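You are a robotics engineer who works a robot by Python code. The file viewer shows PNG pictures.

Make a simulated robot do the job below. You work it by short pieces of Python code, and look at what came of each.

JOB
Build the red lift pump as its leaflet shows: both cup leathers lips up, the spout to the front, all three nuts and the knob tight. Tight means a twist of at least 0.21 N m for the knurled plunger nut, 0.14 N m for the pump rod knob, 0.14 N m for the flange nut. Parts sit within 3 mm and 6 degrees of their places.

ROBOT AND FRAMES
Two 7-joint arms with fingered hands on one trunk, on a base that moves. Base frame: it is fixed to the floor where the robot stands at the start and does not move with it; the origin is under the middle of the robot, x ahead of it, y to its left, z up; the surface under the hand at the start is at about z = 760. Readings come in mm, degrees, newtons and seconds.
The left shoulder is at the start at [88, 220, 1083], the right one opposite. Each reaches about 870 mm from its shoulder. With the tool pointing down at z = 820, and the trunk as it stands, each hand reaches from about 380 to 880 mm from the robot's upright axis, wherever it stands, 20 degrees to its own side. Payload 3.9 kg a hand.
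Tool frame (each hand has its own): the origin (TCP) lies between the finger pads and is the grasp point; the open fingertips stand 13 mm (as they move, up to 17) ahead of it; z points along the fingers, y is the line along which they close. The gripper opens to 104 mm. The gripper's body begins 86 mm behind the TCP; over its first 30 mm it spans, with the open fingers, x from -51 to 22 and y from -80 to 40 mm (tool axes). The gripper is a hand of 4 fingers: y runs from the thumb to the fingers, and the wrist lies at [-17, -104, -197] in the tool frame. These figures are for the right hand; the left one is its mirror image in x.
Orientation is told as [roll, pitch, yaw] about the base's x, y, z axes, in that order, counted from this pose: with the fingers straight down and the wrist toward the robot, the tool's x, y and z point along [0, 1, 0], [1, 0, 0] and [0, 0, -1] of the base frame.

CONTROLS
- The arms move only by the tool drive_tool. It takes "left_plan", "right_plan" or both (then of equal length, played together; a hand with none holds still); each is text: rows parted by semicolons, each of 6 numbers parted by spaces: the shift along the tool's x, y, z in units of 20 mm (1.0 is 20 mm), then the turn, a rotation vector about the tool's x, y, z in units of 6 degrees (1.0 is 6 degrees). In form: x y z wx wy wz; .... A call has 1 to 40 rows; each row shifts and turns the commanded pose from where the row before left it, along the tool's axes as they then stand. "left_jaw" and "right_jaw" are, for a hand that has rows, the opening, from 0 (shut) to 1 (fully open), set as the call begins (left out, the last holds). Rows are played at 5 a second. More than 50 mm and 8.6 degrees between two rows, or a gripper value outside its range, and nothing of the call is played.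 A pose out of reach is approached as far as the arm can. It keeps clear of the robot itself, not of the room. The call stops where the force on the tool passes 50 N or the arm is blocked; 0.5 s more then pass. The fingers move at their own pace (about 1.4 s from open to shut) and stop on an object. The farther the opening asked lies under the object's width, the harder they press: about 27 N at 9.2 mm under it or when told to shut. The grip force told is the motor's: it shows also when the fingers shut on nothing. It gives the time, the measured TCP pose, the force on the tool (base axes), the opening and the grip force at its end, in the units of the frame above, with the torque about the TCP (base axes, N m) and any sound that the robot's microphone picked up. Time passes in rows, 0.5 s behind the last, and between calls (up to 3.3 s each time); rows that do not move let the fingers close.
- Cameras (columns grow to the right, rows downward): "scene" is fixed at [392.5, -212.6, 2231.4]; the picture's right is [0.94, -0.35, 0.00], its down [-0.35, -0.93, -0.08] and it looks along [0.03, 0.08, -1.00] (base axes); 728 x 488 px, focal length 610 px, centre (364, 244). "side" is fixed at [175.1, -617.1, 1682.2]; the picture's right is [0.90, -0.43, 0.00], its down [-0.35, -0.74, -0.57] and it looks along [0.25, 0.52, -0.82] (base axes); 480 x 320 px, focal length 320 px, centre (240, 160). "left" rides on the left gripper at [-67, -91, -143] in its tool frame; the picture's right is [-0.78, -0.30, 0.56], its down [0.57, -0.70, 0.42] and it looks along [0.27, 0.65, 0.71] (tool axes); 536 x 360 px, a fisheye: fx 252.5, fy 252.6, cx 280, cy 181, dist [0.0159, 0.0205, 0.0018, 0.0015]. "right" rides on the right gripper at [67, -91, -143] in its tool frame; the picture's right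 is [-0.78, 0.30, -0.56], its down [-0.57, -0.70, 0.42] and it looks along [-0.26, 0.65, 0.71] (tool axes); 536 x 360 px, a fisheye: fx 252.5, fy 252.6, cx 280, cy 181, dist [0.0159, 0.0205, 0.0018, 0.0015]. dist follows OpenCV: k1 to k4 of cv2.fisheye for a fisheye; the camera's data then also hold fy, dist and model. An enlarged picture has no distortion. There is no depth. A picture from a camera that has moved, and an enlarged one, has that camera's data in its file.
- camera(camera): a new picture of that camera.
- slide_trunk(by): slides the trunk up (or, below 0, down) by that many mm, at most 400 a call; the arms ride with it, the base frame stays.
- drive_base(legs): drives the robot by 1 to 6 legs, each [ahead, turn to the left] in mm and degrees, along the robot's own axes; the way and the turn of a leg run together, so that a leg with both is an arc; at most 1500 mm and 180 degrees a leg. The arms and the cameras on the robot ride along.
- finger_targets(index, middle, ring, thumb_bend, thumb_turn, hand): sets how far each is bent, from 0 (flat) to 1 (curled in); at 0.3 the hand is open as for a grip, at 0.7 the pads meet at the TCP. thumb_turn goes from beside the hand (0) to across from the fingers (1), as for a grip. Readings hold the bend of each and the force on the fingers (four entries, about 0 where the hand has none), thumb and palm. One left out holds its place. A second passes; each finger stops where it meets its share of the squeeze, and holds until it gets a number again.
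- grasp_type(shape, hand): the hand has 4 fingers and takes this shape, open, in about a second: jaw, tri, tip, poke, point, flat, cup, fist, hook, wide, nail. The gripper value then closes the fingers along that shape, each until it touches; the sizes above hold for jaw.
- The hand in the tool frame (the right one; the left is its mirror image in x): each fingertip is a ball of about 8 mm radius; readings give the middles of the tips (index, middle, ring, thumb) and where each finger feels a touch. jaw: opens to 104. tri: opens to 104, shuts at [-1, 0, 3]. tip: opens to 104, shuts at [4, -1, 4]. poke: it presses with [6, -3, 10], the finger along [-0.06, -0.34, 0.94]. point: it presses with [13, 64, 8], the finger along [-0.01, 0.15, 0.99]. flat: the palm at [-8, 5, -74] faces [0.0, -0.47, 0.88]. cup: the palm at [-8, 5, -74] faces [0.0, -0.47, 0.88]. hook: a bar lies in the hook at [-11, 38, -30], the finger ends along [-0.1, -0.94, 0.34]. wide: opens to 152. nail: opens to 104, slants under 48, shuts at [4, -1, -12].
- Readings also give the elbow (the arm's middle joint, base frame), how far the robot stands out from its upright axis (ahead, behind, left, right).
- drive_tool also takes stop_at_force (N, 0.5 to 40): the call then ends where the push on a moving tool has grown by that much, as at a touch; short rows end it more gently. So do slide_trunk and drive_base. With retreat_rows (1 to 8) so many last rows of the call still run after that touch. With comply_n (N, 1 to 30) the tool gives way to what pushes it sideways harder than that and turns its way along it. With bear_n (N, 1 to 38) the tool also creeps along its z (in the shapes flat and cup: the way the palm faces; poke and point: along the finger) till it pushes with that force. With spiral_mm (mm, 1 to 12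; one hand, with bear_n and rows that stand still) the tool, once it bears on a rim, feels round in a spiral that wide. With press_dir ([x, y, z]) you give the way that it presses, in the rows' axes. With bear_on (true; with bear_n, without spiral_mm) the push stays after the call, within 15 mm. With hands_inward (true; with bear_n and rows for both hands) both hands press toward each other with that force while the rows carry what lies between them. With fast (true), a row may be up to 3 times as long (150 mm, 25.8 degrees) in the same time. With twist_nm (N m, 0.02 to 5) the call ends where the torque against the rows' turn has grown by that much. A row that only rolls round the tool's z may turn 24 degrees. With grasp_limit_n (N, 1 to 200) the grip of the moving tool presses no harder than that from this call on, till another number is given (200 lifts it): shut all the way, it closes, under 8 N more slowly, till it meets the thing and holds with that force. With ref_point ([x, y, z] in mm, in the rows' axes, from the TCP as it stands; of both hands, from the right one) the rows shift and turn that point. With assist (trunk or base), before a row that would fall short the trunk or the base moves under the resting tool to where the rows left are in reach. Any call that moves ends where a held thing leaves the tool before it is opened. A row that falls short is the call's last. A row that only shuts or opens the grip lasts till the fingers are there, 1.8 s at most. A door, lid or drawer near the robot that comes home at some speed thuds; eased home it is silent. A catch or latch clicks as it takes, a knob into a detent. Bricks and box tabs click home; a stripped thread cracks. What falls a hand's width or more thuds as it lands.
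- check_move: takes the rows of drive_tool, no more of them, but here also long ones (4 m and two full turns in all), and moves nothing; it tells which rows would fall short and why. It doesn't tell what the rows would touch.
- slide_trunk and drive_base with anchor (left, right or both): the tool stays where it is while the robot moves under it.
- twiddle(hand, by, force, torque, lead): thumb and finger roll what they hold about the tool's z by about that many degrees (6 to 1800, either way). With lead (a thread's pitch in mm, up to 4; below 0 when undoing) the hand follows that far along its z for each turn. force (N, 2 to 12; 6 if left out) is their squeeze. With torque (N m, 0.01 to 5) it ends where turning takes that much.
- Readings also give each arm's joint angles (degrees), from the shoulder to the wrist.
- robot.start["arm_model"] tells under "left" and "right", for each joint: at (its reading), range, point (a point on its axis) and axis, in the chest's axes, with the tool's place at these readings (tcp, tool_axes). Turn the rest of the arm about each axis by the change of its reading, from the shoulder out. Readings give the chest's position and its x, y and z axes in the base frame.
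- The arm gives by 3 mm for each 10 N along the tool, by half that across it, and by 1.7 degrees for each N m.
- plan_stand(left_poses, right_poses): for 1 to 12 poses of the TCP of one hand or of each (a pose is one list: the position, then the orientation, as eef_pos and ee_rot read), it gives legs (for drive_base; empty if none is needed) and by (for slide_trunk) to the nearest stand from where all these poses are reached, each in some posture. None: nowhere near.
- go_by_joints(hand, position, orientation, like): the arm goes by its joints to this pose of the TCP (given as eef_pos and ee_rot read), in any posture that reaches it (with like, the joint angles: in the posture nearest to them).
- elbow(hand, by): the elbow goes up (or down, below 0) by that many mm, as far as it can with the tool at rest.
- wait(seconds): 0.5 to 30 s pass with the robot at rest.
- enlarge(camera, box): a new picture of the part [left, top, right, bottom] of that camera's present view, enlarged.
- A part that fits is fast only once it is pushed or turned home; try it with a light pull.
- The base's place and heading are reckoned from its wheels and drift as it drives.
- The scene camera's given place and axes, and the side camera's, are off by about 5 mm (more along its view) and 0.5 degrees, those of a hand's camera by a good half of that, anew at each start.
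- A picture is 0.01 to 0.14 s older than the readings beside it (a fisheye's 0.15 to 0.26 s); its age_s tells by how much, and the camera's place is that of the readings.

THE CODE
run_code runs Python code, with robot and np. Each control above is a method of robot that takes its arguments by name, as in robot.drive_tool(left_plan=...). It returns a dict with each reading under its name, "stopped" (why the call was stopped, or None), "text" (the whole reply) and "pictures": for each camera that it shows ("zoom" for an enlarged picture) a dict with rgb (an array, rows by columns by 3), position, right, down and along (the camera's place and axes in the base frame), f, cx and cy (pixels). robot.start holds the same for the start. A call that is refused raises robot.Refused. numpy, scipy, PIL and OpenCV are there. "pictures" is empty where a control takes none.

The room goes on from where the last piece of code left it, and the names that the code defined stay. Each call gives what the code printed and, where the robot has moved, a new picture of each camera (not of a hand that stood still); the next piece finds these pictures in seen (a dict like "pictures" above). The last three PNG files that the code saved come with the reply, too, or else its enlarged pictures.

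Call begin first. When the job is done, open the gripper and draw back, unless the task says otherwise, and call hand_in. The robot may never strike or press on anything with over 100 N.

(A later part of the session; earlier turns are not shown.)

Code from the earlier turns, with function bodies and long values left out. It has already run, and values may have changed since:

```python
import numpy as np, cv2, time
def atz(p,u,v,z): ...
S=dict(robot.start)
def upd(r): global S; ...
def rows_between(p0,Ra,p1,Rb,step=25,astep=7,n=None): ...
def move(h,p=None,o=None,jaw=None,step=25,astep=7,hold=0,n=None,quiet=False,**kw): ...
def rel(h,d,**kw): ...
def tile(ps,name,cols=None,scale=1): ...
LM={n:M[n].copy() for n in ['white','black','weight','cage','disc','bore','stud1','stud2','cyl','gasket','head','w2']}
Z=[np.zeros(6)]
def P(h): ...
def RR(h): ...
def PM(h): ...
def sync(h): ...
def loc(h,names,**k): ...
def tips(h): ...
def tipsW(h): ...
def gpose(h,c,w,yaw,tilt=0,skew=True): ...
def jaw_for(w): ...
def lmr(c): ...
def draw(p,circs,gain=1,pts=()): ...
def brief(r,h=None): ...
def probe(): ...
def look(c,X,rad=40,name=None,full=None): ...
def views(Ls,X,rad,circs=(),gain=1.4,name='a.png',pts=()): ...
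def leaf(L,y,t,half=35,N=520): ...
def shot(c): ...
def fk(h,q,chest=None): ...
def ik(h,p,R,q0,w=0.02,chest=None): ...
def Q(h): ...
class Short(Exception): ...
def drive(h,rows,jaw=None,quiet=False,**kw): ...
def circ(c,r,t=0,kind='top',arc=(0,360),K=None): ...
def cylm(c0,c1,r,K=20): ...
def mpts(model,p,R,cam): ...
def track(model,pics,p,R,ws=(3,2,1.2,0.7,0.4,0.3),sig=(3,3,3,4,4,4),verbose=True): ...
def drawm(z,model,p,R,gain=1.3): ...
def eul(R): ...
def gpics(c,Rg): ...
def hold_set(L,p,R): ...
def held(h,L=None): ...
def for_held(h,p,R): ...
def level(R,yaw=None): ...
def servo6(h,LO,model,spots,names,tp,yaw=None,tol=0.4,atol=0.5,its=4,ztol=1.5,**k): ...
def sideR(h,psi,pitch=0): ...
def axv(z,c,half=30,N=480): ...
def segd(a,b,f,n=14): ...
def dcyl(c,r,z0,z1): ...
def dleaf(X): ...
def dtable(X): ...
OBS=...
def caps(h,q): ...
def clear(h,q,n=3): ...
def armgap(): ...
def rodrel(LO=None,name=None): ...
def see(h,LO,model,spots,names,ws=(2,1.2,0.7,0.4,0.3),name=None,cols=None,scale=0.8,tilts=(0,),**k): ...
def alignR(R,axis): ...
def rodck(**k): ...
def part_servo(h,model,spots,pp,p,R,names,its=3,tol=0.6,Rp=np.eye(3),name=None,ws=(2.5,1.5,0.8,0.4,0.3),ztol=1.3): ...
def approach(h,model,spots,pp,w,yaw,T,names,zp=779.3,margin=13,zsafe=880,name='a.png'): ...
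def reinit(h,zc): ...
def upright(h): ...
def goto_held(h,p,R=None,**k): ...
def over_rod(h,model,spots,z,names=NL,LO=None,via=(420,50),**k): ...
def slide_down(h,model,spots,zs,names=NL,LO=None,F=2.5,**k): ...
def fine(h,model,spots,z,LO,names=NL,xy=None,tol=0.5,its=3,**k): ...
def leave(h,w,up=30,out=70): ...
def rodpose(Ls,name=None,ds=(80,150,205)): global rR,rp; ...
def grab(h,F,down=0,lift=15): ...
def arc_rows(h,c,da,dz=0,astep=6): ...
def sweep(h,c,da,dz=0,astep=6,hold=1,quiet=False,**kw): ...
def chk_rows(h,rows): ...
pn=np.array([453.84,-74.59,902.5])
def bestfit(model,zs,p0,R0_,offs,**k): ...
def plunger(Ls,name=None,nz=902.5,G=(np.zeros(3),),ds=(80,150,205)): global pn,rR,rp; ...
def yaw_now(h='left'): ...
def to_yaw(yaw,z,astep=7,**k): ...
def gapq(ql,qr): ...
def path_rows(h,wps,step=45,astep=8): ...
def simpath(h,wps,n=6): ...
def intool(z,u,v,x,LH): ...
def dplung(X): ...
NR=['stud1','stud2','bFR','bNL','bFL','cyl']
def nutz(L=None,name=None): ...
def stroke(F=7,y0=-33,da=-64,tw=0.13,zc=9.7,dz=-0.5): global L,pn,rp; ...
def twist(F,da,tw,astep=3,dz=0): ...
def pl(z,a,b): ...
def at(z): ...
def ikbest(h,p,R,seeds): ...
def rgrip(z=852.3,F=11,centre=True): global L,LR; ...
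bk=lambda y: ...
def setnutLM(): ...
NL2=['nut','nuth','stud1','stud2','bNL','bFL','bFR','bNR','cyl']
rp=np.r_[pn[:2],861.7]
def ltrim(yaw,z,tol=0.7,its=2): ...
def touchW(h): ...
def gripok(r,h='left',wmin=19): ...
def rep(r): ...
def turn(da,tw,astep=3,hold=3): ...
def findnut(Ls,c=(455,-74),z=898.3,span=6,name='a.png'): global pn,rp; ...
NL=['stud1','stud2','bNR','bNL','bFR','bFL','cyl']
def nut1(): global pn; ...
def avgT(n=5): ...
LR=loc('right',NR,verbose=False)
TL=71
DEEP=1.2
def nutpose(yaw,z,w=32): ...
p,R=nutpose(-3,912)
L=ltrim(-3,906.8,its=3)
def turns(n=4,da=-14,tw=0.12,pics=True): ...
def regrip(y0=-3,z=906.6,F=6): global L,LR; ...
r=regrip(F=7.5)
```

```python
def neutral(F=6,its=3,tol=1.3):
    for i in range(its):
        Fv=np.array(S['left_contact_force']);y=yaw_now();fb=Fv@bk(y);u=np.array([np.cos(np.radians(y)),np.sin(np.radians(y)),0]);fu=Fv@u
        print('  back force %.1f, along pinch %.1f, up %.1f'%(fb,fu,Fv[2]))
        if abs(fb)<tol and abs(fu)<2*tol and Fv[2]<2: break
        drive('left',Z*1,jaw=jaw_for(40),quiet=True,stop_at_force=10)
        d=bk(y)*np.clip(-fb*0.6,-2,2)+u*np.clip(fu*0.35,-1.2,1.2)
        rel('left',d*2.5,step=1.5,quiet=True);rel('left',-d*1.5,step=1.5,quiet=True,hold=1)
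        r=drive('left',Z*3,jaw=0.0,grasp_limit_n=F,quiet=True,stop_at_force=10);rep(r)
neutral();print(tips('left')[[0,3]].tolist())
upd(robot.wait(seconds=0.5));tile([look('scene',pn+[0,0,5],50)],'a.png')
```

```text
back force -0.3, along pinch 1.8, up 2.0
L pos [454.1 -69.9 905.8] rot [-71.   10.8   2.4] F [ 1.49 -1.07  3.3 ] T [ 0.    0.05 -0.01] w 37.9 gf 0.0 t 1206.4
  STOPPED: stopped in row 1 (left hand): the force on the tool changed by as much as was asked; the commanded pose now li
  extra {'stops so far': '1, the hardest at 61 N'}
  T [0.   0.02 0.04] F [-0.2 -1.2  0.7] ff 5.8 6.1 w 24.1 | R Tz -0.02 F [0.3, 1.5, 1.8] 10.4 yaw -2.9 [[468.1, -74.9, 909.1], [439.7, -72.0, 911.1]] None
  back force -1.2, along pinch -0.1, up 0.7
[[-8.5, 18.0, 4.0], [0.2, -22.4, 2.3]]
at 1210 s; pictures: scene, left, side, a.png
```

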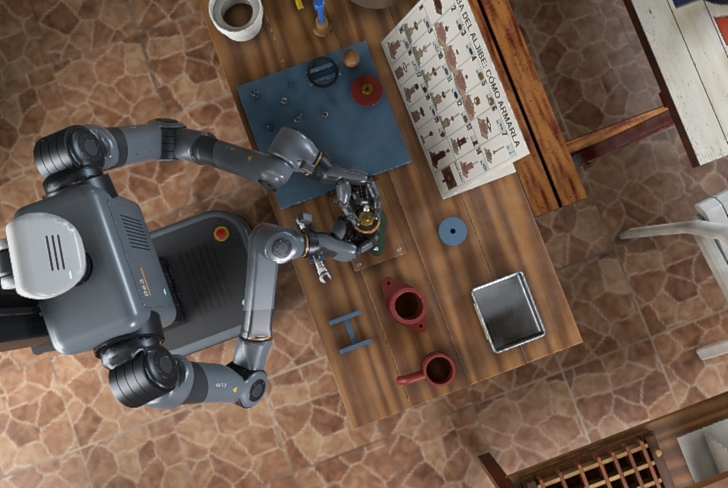

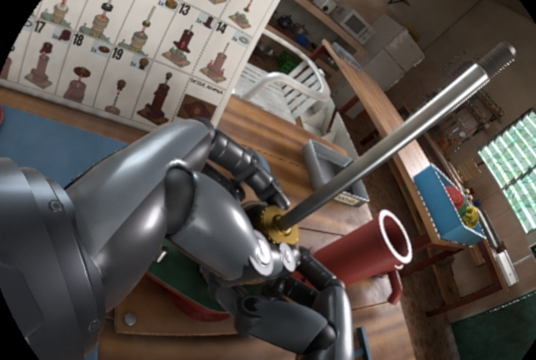

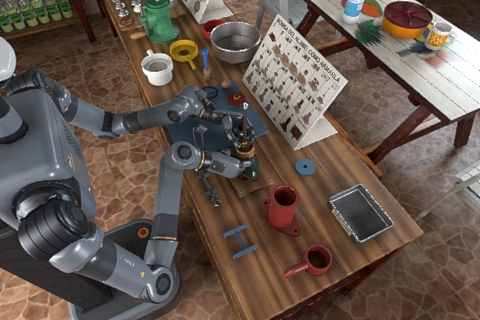

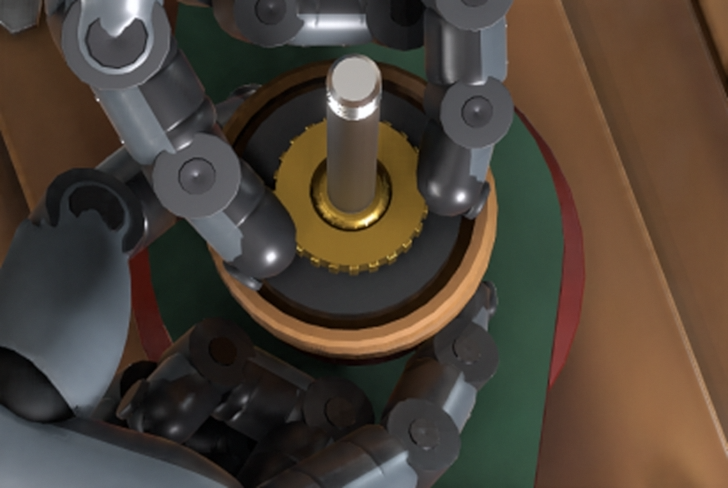

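```python
for i in range(5):
    if S['right_contact_force'][2]>6: break
    r=rel('right',[0,0,-1.2],step=0.6,hold=4,quiet=True);print(r['right_contact_force'],r['right_finger forces'],r['right_gripper_width'],touchW('right'))
LR=loc('right',NR);L=loc('left',NL2);print(tipsW('left')[[0,3]],touchW('left'),S['left_contact_force'],S['left_finger forces'])
T=tipsW('left')
tile([LR.look(pn+[0,0,6],40),L.look(pn+[0,0,6],40),look('side',pn+[0,0,5],40)],'a.png',3)
```

```text
[1.2, 1.0, 2.2] [10.1, 0.1, 0.1, 0.0, 10.4, 0.1] 42.0 [[468.6, -91.2, 849.0], [445.3, -49.3, 847.9]]
[1.7, 1.3, 4.1] [10.3, 0.0, 0.1, 0.0, 10.4, 0.0] 41.6 [[467.7, -90.7, 848.0], [444.0, -49.8, 847.1]]
[1.1, 0.8, 6.5] [10.5, 0.0, 0.0, 0.0, 10.4, 0.1] 41.6 [[467.8, -91.2, 847.2], [444.7, -50.1, 847.6]]
loc right [449.88 -76.49 845.68] [ 58.08   7.07 -66.1 ] corr [-2.2  -0.92 -0.84] {'stud1': (0.07, 0.9), 'stud2': (0.09, 0.8), 'bFR': (0.1, 0.6), 'bFL': (0.11, 0.7)}
loc left [454.24 -69.55 904.68] [-71.02  10.67   2.46] corr [-0.7   0.18 -0.31] {'nut': (0.09, 0.7), 'nuth': (0.09, 0.9), 'stud1': (0.15, 1.0), 'bNL': (0.15, 0.5)}
[[473.44 -75.28 907.97]
 [432.16 -72.61 907.91]] [[467.9, -73.7, 908.2], [438.3, -71.6, 908.1]] [0.5, -1.7, 0.3] [6.1, 0.1, 0.0, 0.0, 5.9, 0.0]
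at 1215 s; pictures: scene, side, a.png
```

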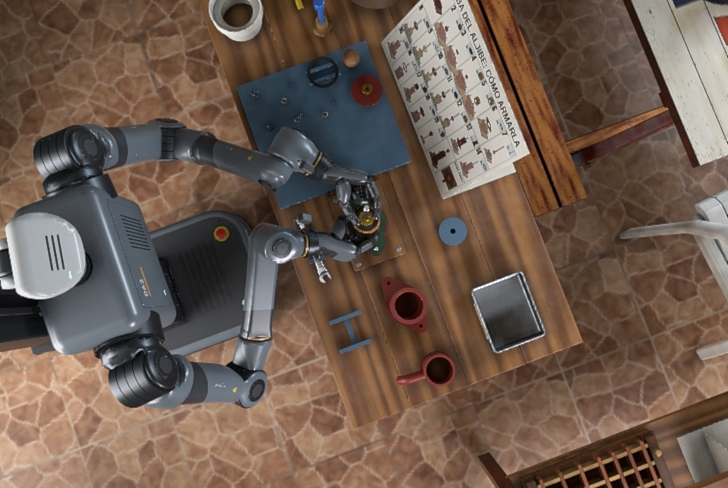

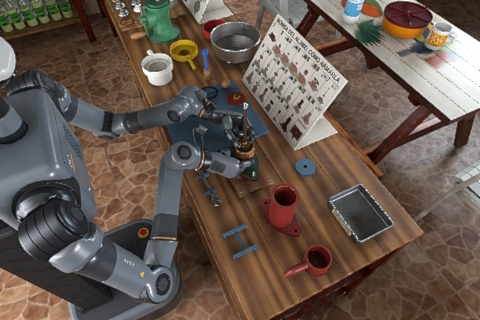

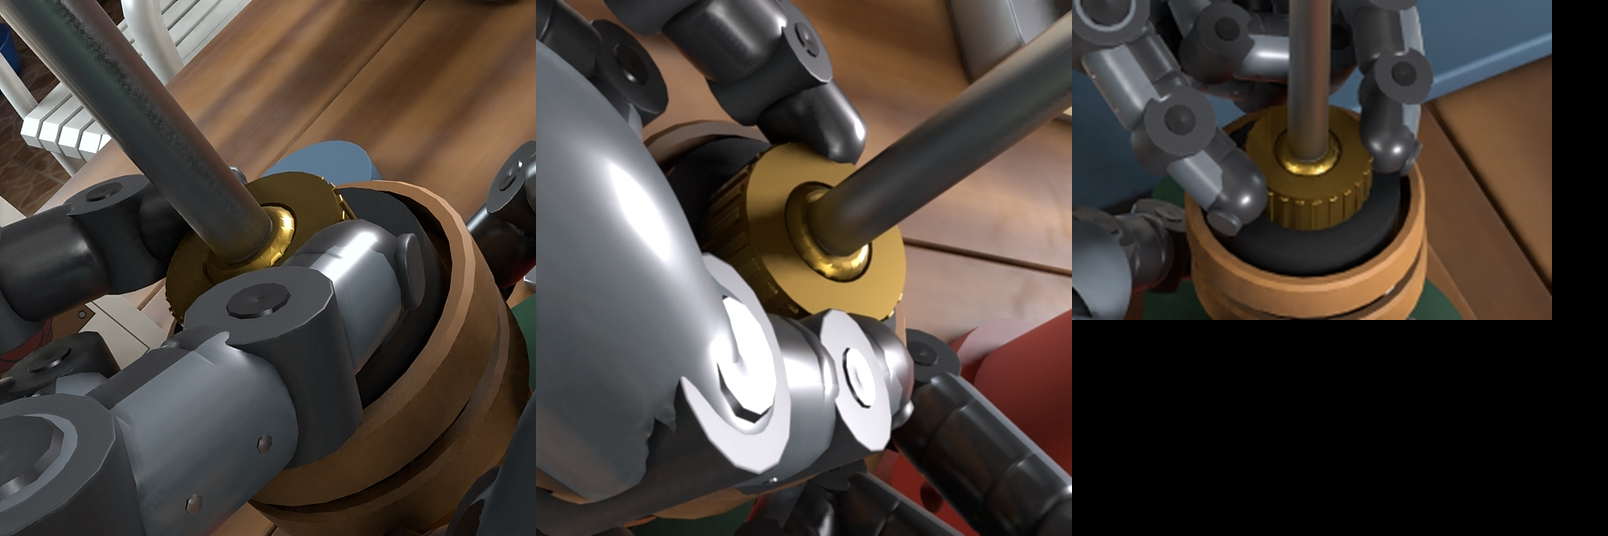

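```python
r=drive('left',Z*1,jaw=jaw_for(42));
r=rel('right',[0,0,5],step=1.5,quiet=True);r=drive('right',Z*2,jaw=jaw_for(58),quiet=True)
LR=loc('right',NR,verbose=False);L=loc('left',NL,verbose=False);findnut([LR,L],pn[:2],span=3,name=None)
rgrip(z=852.0,centre=False)
def rpush(F=5.5):
    for i in range(7):
        r=rel('right',[0,0,-1.2],step=0.6,hold=4,quiet=True)
        if r['right_contact_force'][2]>F: break
    print(r['right_contact_force'],r['right_finger forces'],r['right_gripper_width'],touchW('right'))
rpush()
LR=loc('right',NR,verbose=False);L=loc('left',NL,verbose=False);findnut([LR,L],pn[:2],span=0,name=None)
DEEP=0.3
L=ltrim(-3,906.6,tol=0.6,its=4);print(S['left_contact_force'])
r=drive('left',Z*3,jaw=0.0,grasp_limit_n=5,quiet=True);rep(r)
r=drive('left',Z*5,jaw=0.0,grasp_limit_n=7.5,quiet=True);rep(r)
upd(robot.wait(seconds=0.5));tile([look('scene',pn+[0,0,5],50)],'a.png')
```

```text
L pos [454.7 -69.4 906.2] rot [-71.   10.8   2.4] F [ 0.03 -0.42 -0.26] T [ 0.02  0.01 -0.01] w 39.6 gf 0.1 t 1216.6
  extra {'stops so far': '1, the hardest at 61 N'}
  nut [454.51 -71.96 898.26] lean [ 0.19 -0.18] 186
  rgrip err [-0.87  1.36  1.  ] ['stud1', 'bFR', 'bFL']
  rgrip err [-0.08  0.47  0.67] ['stud1', 'stud2', 'bFR', 'bFL']
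  rgrip err [-0.68  0.42  1.41] ['stud1', 'bFL']
  rgrip err [ 0.1  -0.76 -0.22] ['stud2', 'bFR', 'bFL']
R pos [451.3 -73.4 850.8] rot [ 57.7   7.2 -65.5] F [ 0.44 -0.37  0.23] T [ 0.03 -0.01 -0.04] w 42.3 gf 10.8 t 1228.2
   touch [[7.9, 22.6, 4.1], None, None, [0.5, -25.4, 1.4]] ff [10.7, 0.0, 0.1, 0.1, 10.1]
  extra {'stops so far': '1, the hardest at 61 N'}
  rod [454.72 -72.08 861.46] lean [ 0.01 -0.14] top [ 454.74  -72.6  1078.26] inl 184
  nut [454.52 -72.02 898.09] lean [ 0.23 -0.1 ] inl 184
[454.67 -71.74 851.1 ]
[1.2, -0.1, 6.5] [10.8, 0.0, 0.0, 0.0, 9.9, 0.0] 41.7 [[467.2, -93.2, 849.2], [443.3, -51.4, 850.2]]
  nut [453.8 -72.1 898.5] lean [ 0.35 -0.44] 186
  trim [-0.46 -0.39  0.04] ['nut', 'nuth', 'stud1', 'bNL']
[-0.5, 0.2, 0.3]
  T [-0.01  0.04  0.01] F [ 1.7 -2.   0.2] ff 5.9 4.0 w 24.9 | R Tz -0.05 F [1.2, 0.0, 6.3] 10.4 yaw -2.9 [[468.5, -72.5, 908.0], [437.7, -71.2, 907.4]] None
  T [-0.04  0.   -0.03] F [2.5 2.2 2.5] ff 0.0 0.0 w 20.0 | R Tz 0.02 F [0.4, -0.8, 6.0] 11.4 yaw -2.9 [[468.7, -72.5, 908.6], [437.9, -71.3, 908.0]] None
at 1244 s; pictures: scene, right, left, side, a.png
```

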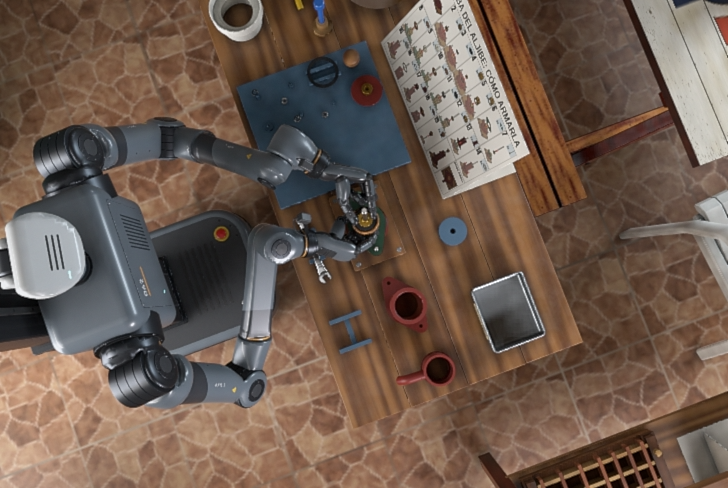

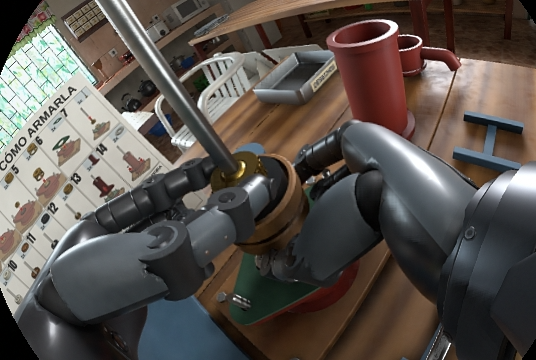

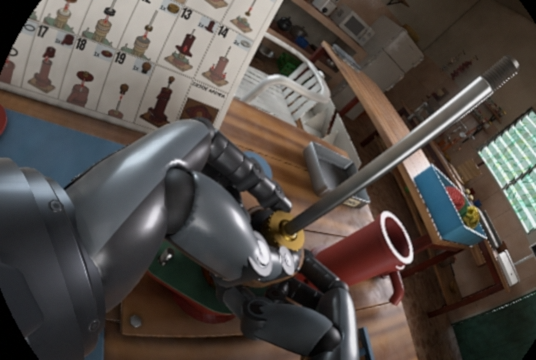

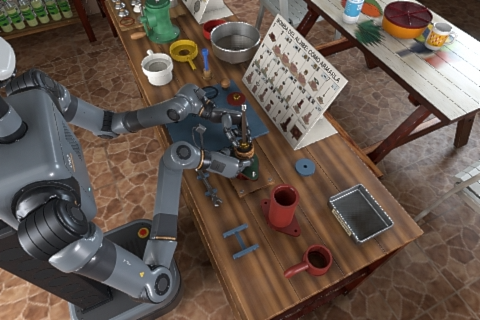

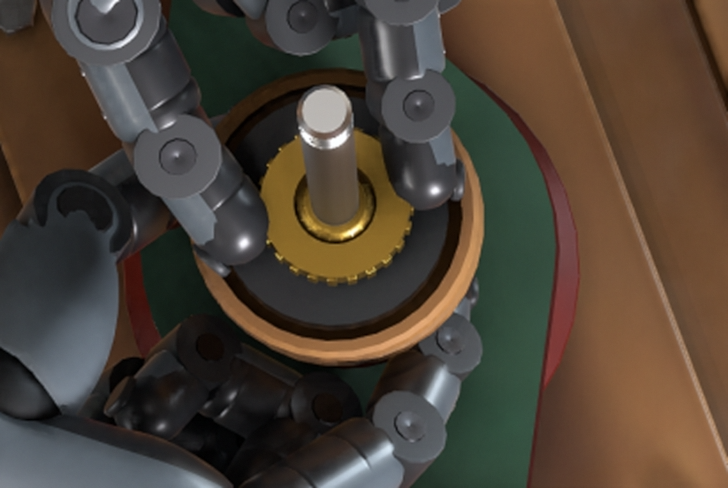

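```python
for i in range(3):
    r=upd(robot.wait(seconds=0.5));print(r['left_finger forces'],r['left_finger_force'],r['left_gripper_width'],r['left_mean force'],r['left_fingertips'][0],r['left_fingertips'][3],r.get('left_touch'),PM('left'))
LR=loc('right',NR);L=loc('left',NL);print(tipsW('left')[[0,3]])
T=tipsW('left');ims=[]
zs=findnut([LR,L],pn[:2],span=3,name=None)
for z in [LR.look(pn+[0,0,8],36),L.look(pn+[0,0,8],36)]:
    ims.append(draw(z,[(pn+[0,0,12],15.5)]+[(T[i],7.5,T[i]-z['position']) for i in(0,3)],1.5))
tile(ims+[look('side',pn+[0,0,5],36),look('scene',pn+[0,0,5],40)],'a.png',2)
```

```text
[8.9, 0.0, 0.0, 0.0, 5.8, 0.0] 7.6 10.0 [3.5, 3.23, 5.93] [-8.3, 11.6, 6.5] [1.4, -24.7, 2.6] [[-7.1, 8.5, 6.6], None, None, [0.0, -19.5, 3.1]] [456.3 -66.1 906.2]
[12.1, 0.1, 0.1, 0.0, 9.5, 0.0] 7.9 9.9 [3.21, 1.97, 3.42] [-8.3, 11.6, 6.5] [1.4, -24.7, 2.6] [[-6.6, 8.9, 5.4], None, None, [0.0, -20.5, 2.9]] [456.2 -66.2 906.1]
[12.1, 0.0, 0.0, 0.0, 9.3, 0.0] 7.4 9.2 [2.87, 2.25, 3.69] [-8.3, 11.6, 6.5] [1.9, -25.4, 3.0] [[-6.6, 8.7, 4.7], None, None, [0.8, -20.2, 3.8]] [456.2 -66.2 906.2]
loc right [448.46 -75.11 847.39] [ 57.78   7.09 -65.54] corr [-0.63 -1.09 -0.61] {'stud1': (0.06, 0.9), 'stud2': (0.09, 0.8), 'bFR': (0.11, 0.5), 'bFL': (0.07, 0.7)}
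loc left [455.31 -65.81 904.43] [-70.62  10.41   2.58] corr [-0.48  1.27 -1.27] {'stud1': (0.05, 1.0), 'bNL': (0.08, 0.5)}
[[468.13 -74.12 907.91]
 [429.95 -69.16 906.27]]
  nut [449.81 -74.03 899.35] lean [-2.39 -1.82] 173
at 1246 s; pictures: scene, side, a.png
```

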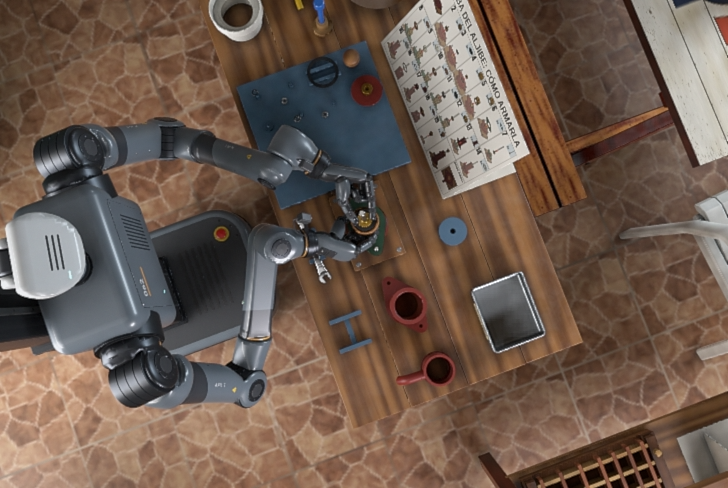

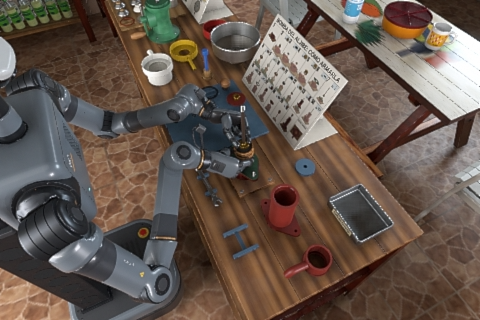

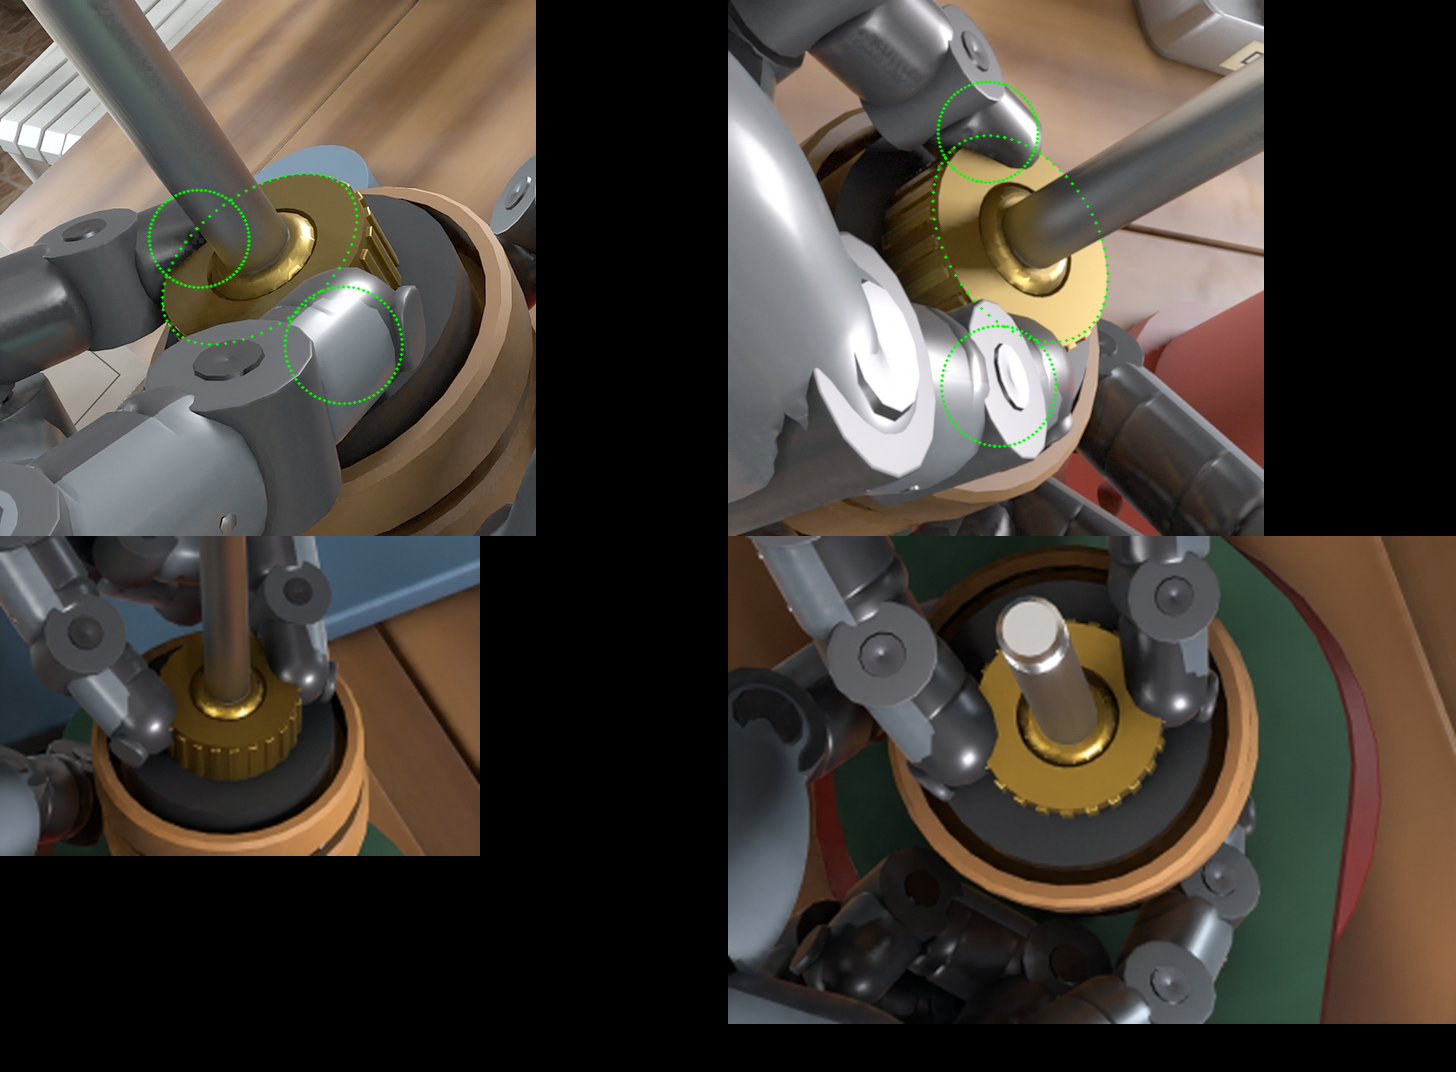

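```python
r=rel('left',[3.6,1.2,0],step=1.2,hold=3,quiet=True);rep(r);print(tips('left')[[0,3]].tolist())
rp=np.array([453.8,-72.3,861.7]);pn=np.array([453.8,-72.3,898.4]);ims=[]
for i in range(7):
    if not gripok(r,wmin=5) or np.linalg.norm(r['left_contact_force'])>9: break
    r=sweep('left',rp,-8,astep=2,hold=2,twist_nm=0.2,quiet=True);rep(r);print('    ',tips('left')[[0,3]].tolist())
    ims.append(look('scene',pn+[0,0,5],50))
    if r['stopped'] or r['left_torque'][2]>0.27: break
if ims: tile(ims,'a.png',3,0.6)
```

```text
T [-0.15  0.14  0.01] F [ 0.7  3.8 11.2] ff 0.0 0.0 w 8.2 | R Tz -0.02 F [0.7, -3.5, 1.9] 12.0 yaw -2.9 [[469.3, -71.4, 914.2], [439.4, -67.8, 913.4]] None
[[-7.2, 2.3, 3.6], [-0.7, -22.8, 2.2]]
at 1248 s; pictures: scene, left, side
```

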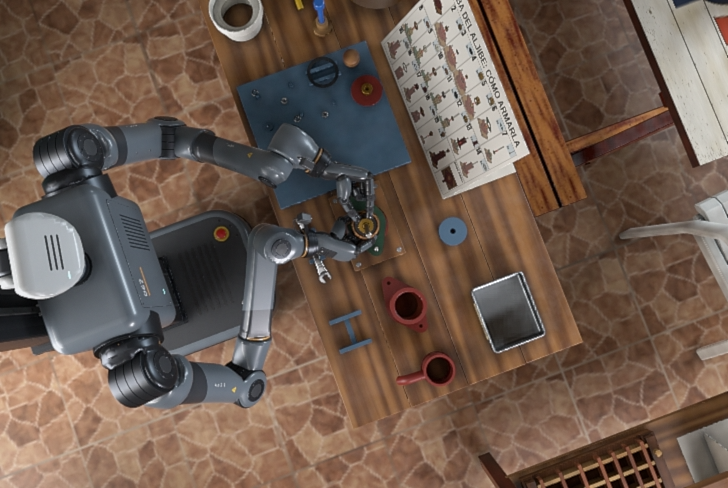

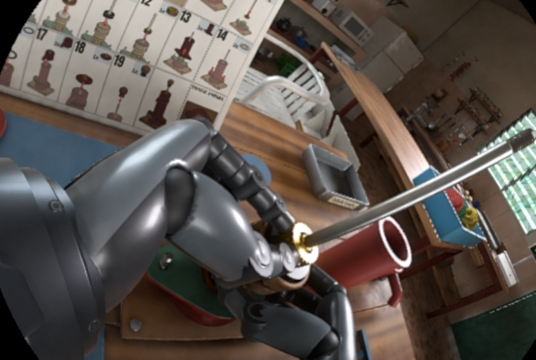

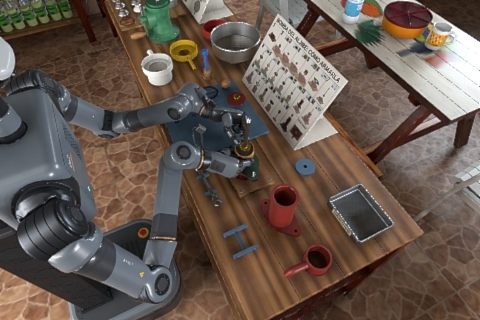

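```python
sync('left')
r=drive('left',rows_between(P('left'),RR('left'),P('left')+bk(-3)*5+[0,0,2],RR('left'),n=2),jaw=jaw_for(12),quiet=True);rep(r)
for i in range(4):
    r=rel('left',bk(-3)*5,step=1.7,quiet=True);rep(r)
r=drive('left',Z*2,jaw=jaw_for(48),quiet=True);rep(r)
LR=loc('right',NR);L=loc('left',NL);findnut([LR,L],(454,-74),span=6,name='b.png');print(touchW('right'),S['right_gripper_width'])
tile([look('scene',pn+[0,0,5],90),look('side',pn+[0,0,-20],90)],'a.png')
```

```text
T [-0.01  0.07  0.03] F [-1.6  0.5  4.9] ff 0.1 0.0 w 13.3 | R Tz 0.01 F [-0.1, -2.6, 2.0] 14.6 yaw -3.1 [[467.9, -69.9, 912.7], [438.0, -66.2, 912.2]] None
  T [-0.02  0.08  0.03] F [-1.1 -2.3  5.4] ff 0.0 0.0 w 13.0 | R Tz -0.04 F [0.9, -0.9, 2.3] 12.8 yaw -3.1 [[468.0, -65.3, 912.4], [438.0, -61.6, 911.9]] None
  T [-0.04  0.08  0.08] F [ 0.8 -3.1  5.1] ff 0.1 0.1 w 12.9 | R Tz -0.01 F [0.5, -0.9, 1.8] 12.3 yaw -3.0 [[468.2, -60.4, 912.6], [438.2, -56.7, 912.0]] None
  T [-0.04  0.03  0.05] F [ 0.3 -0.1  2.6] ff 0.0 0.0 w 12.9 | R Tz 0.07 F [-0.6, -0.9, 2.0] 14.0 yaw -3.0 [[468.7, -54.9, 911.9], [438.7, -51.2, 911.4]] None
  T [-0.02 -0.02  0.05] F [0.7 0.8 0.1] ff 0.0 0.1 w 12.0 | R Tz -0.06 F [0.2, -3.1, 3.5] 20.4 yaw -3.0 [[469.5, -49.3, 912.1], [439.5, -45.7, 911.6]] None
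L pos [459.7 -41.3 909.3] rot [-70.9  10.7   2.4] F [0.8  1.03 0.2 ] T [-0.01  0.04  0.  ] w 47.0 gf 0.1 t 1255.6
  STOPPED: stopped in row 2 (right hand): the held thing left the tool; the commanded pose is now the measured one
  extra {'stops so far': '1, the hardest at 61 N'}
  T [-0.01  0.04  0.  ] F [-0.6 -0.1  0. ] ff 0.1 0.1 w 47.0 | R Tz 0.01 F [-0.9, 2.9, 2.4] 0.0 yaw -2.9 [[470.4, -48.0, 912.5], [440.4, -44.4, 911.9]] stopped in row 2 (right hand): the held thing left the tool; the commanded pose is now the measured one
loc right [447.86 -70.46 848.16] [ 57.78   7.44 -65.13] corr [-1.61 -1.34 -0.77] {'stud1': (0.05, 0.9), 'bNL': (0.05, 0.5), 'bFL': (0.08, 0.7)}
loc left [458.72 -41.94 905.99] [-70.81  10.6    2.36] corr [-0.04 -0.38 -2.05] {'bNL': (0.08, 0.5), 'bFR': (0.1, 0.6)}
  nut [450.32 -78.4  899.55] lean [0.08 1.86] 62
[None, [445.8, -55.4, 841.0]] 17.5
at 1267 s; pictures: scene, right, left, side, b.png, a.png
```

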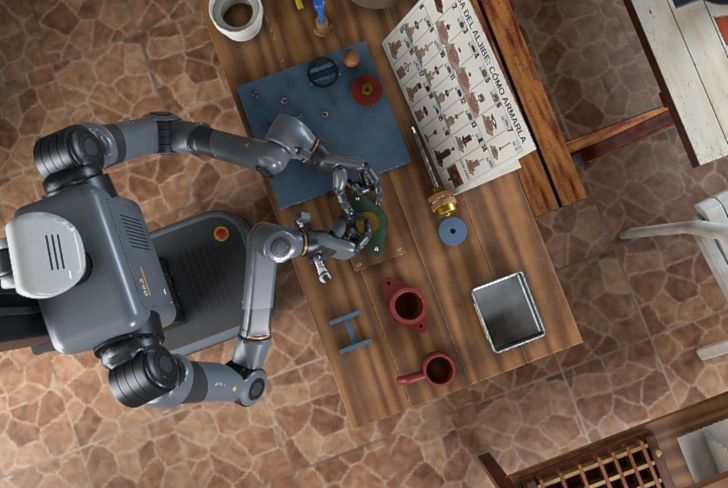

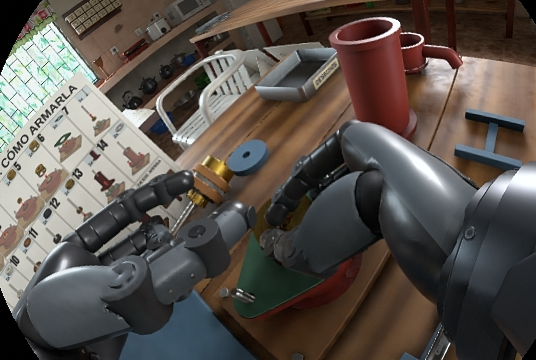

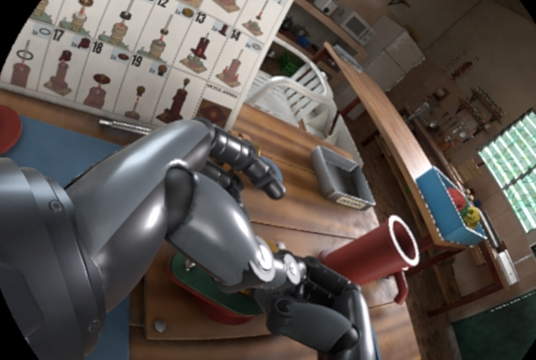

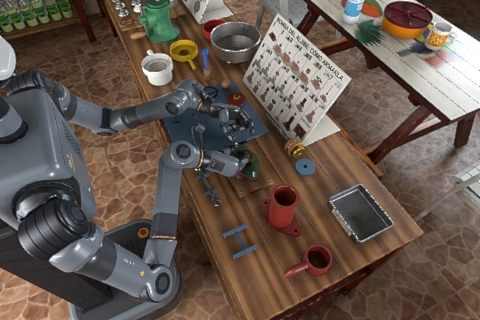

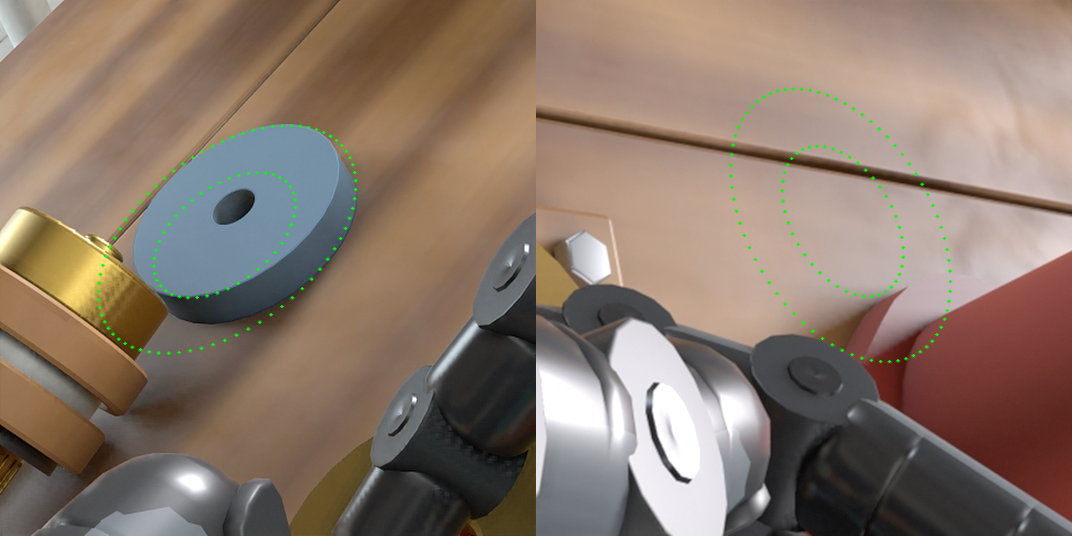

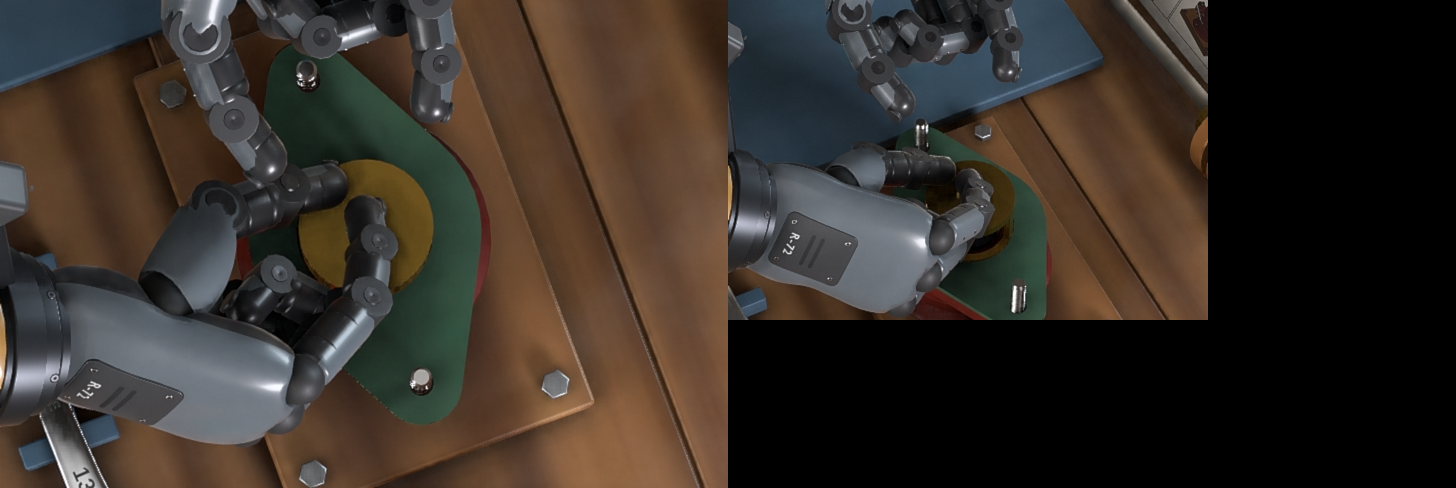

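```python
sync('left');sync('right');print(S['right_contact_force'],S['right_finger forces'])
r=rel('right',[0,0,14],step=2,hold=1,stop_at_force=6)
r=rel('right',-np.r_[RR('right')[:2,2],0]*70+[0,0,40],step=8,hold=1,stop_at_force=6,jaw=jaw_for(60))
r=rel('left',[0,30,60],step=10,hold=1,quiet=True)
for k in ('nut','nuth'): LM.pop(k,None)
sc=shot('scene');sd=shot('side')
tile([look('scene',np.array([640,-10,790.]),190,full=sc),look('side',np.array([640,-10,790.]),190,full=sd)],'a.png')
LR=loc('right',NR+['bNR']);
tile([LR.look(np.array([455,-74,835.]),45),LR.look(np.array([640,-70,790.]),70),look('scene',np.array([455,-74,840.]),45,full=sc)],'b.png')
```

```text
[-0.4, 4.2, 1.8] [0.1, 0.1, 0.0, 0.0, 4.9, 0.0]
R pos [449.4 -67.6 848.6] rot [ 57.9   7.4 -65. ] F [-0.5  2.5  1.6] T [0.02 0.01 0.01] w 17.5 gf 11.3 t 1270.1
   touch [None, None, None, [-3.8, -13.2, 7.3]] ff [0.0, 0.0, 0.0, 0.0, 3.9]
  STOPPED: stopped in row 1 (right hand): the held thing left the tool; the commanded pose is now the measured one
  extra {'stops so far': '1, the hardest at 61 N'}
R pos [ 397.8 -101.2  888.6] rot [ 57.9   7.3 -65.1] F [ 0.   0.9 -0.3] T [-0.05 -0.01  0.04] w 60.5 gf 0.1 t 1273.6
  extra {'stops so far': '1, the hardest at 61 N'}
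loc right [ 396.87 -101.93  887.08] [ 57.78   7.5  -65.18] corr [-1.06 -1.13 -0.09] {'stud1': (0.05, 0.9), 'stud2': (0.04, 1.0), 'bFR': (0.08, 0.5), 'bNL': (0.11, 0.5), 'bFL': (0.06, 0.6)}
at 1277 s; pictures: scene, right, left, side, a.png
```

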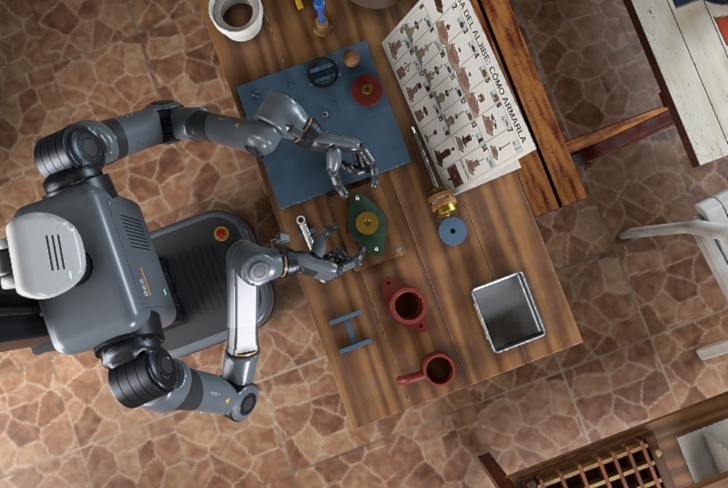

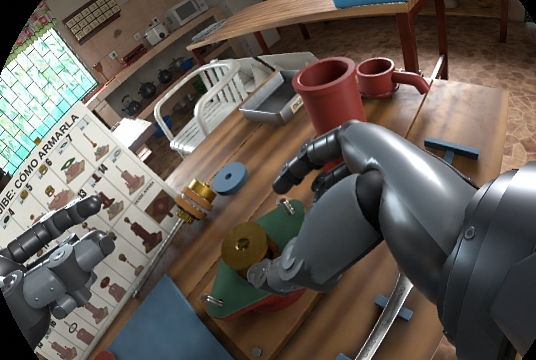

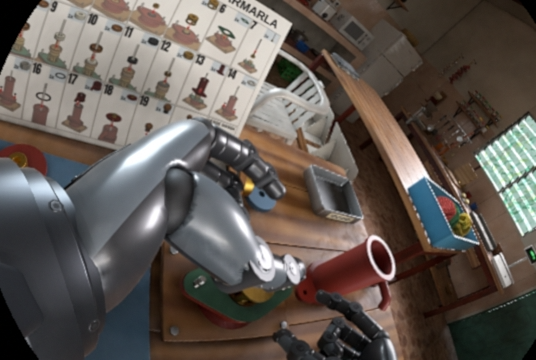

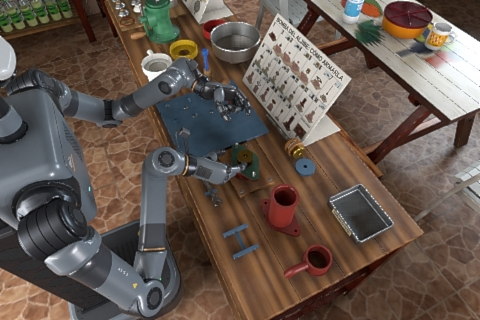

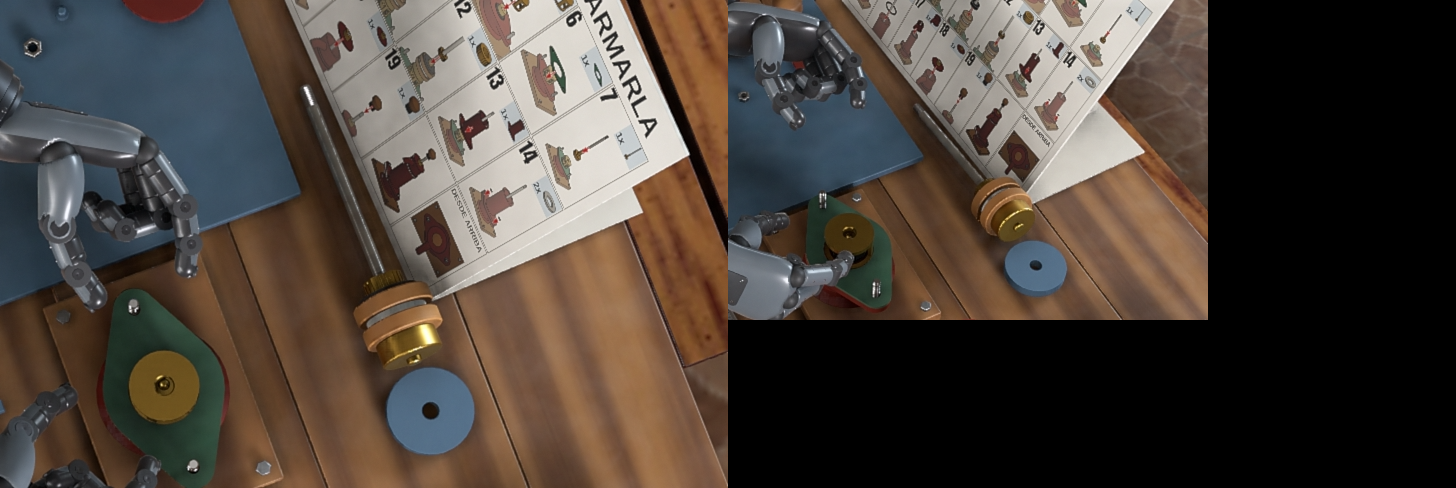

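```python
OBS.pop('rod',None)
sc=shot('scene');z=look('scene',np.array([640,-10,790.]),190,full=sc)
print('foot',atz(z,414,360,792),'tip',atz(z,306,88,766),'holder',atz(z,430,410,772),'cage',atz(z,164,384,843.7),'stud1',atz(z,133,305,836.8),'stud2',atz(z,193,466,836.8))
wr=[([400,-180,960],gpose('right',[0,0,0],48,-35,48)[1]),gpose('right',[520,-170,920],48,0,35)]
print(chk_rows('right',path_rows('right',wr)).split('\n')[0]);simpath('right',wr)
wl=[gpose('left',[520,70,930],32,-10,25)]
print(chk_rows('left',path_rows('left',wl)).split('\n')[0]);simpath('left',wl)
move('left',*wl[0],step=12,astep=5,hold=1,stop_at_force=5)
for p,R in wr: move('right',p,R,step=12,astep=5,hold=1,stop_at_force=5)
print(Q('left'),Q('right'),armgap())
LM['cagetop']=np.array([455.06,-74,843.7,25.9]);NP=['stud1','stud2','bFR','bFL','bNL','bNR','cyl']
LR=loc('right',NP);L=loc('left',NP)
tile([X.look(np.array([635,-80,790.]),70) for X in (LR,L)]+[X.look(np.array([632,40,775.]),100) for X in (LR,L)],'a.png',2)
```

```text
foot [ 643.39 -107.96  792.  ] tip [645.87 124.85 766.  ] holder [ 644.46 -147.16  772.  ] cage [455.59 -64.01 843.7 ] stud1 [454.99   0.03 836.8 ] stud2 [ 454.65 -127.71  836.8 ]
every row is in reach
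    [ 400. -180.  960.] [ 11.  12.  -9. 142.   5. -97.  81.] err 0.0 (81, 'palm', 'pump') (235, 'cam', 'cam')
    [ 519.94 -176.17  920.19] [ 31.  22.  -1. 107.  38. -89.  45.] err 0.0 (54, 'palm', 'cyl') (226, 'palm', 'cam')
every row is in reach
    [520.76  75.78 931.36] [ 45.  37. -28. 105.  47. -82.  60.] err 0.0 (113, 'upper', 'table') (167, 'cam', 'cam')
L pos [520.   75.1 930.6] rot [-24.9   3.5   1. ] F [-0.2 -0.2  0.5] T [0.02 0.03 0.02] w 47.0 gf 0.0 t 1281.6
  extra {'stops so far': '1, the hardest at 61 N'}
R pos [ 401.1 -178.1  963.1] rot [ 47.9   5.8 -42.1] F [-0.5  0.1  0.5] T [ 0.    0.   -0.03] w 60.5 gf 0.0 t 1286.3
  extra {'stops so far': '1, the hardest at 61 N'}
R pos [ 519.8 -176.1  917. ] rot [34.8  4.4 -8. ] F [ 0.   1.  -0.1] T [ 0.02 -0.03  0.01] w 60.5 gf 0.0 t 1291.8
  extra {'stops so far': '1, the hardest at 61 N'}
[ 45.3  36.9 -27.7 105.6  46.9 -81.6  59.8] [ 31.   36.4  -9.7 107.6  49.  -79.7  53.8] [(215, 'cam', 'cam'), (262, 'cam', 'neck')]
loc right [ 520.83 -177.75  916.55] [34.84  4.37 -8.02] corr [-0.23 -2.2   0.14] {'stud1': (0.11, 1.0), 'stud2': (0.08, 1.0), 'bNL': (0.12, 0.6), 'cyl': (0.08, 0.5)}
loc left [519.39  75.4  930.72] [-24.81   3.45   0.99] corr [0.02 0.2  1.11] {'stud1': (0.08, 1.0), 'stud2': (0.08, 1.0), 'bFR': (0.11, 0.6), 'bFL': (0.19, 0.6), 'bNR': (0.14, 0.5)}
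at 1292 s; pictures: scene, right, left, side, a.png
```

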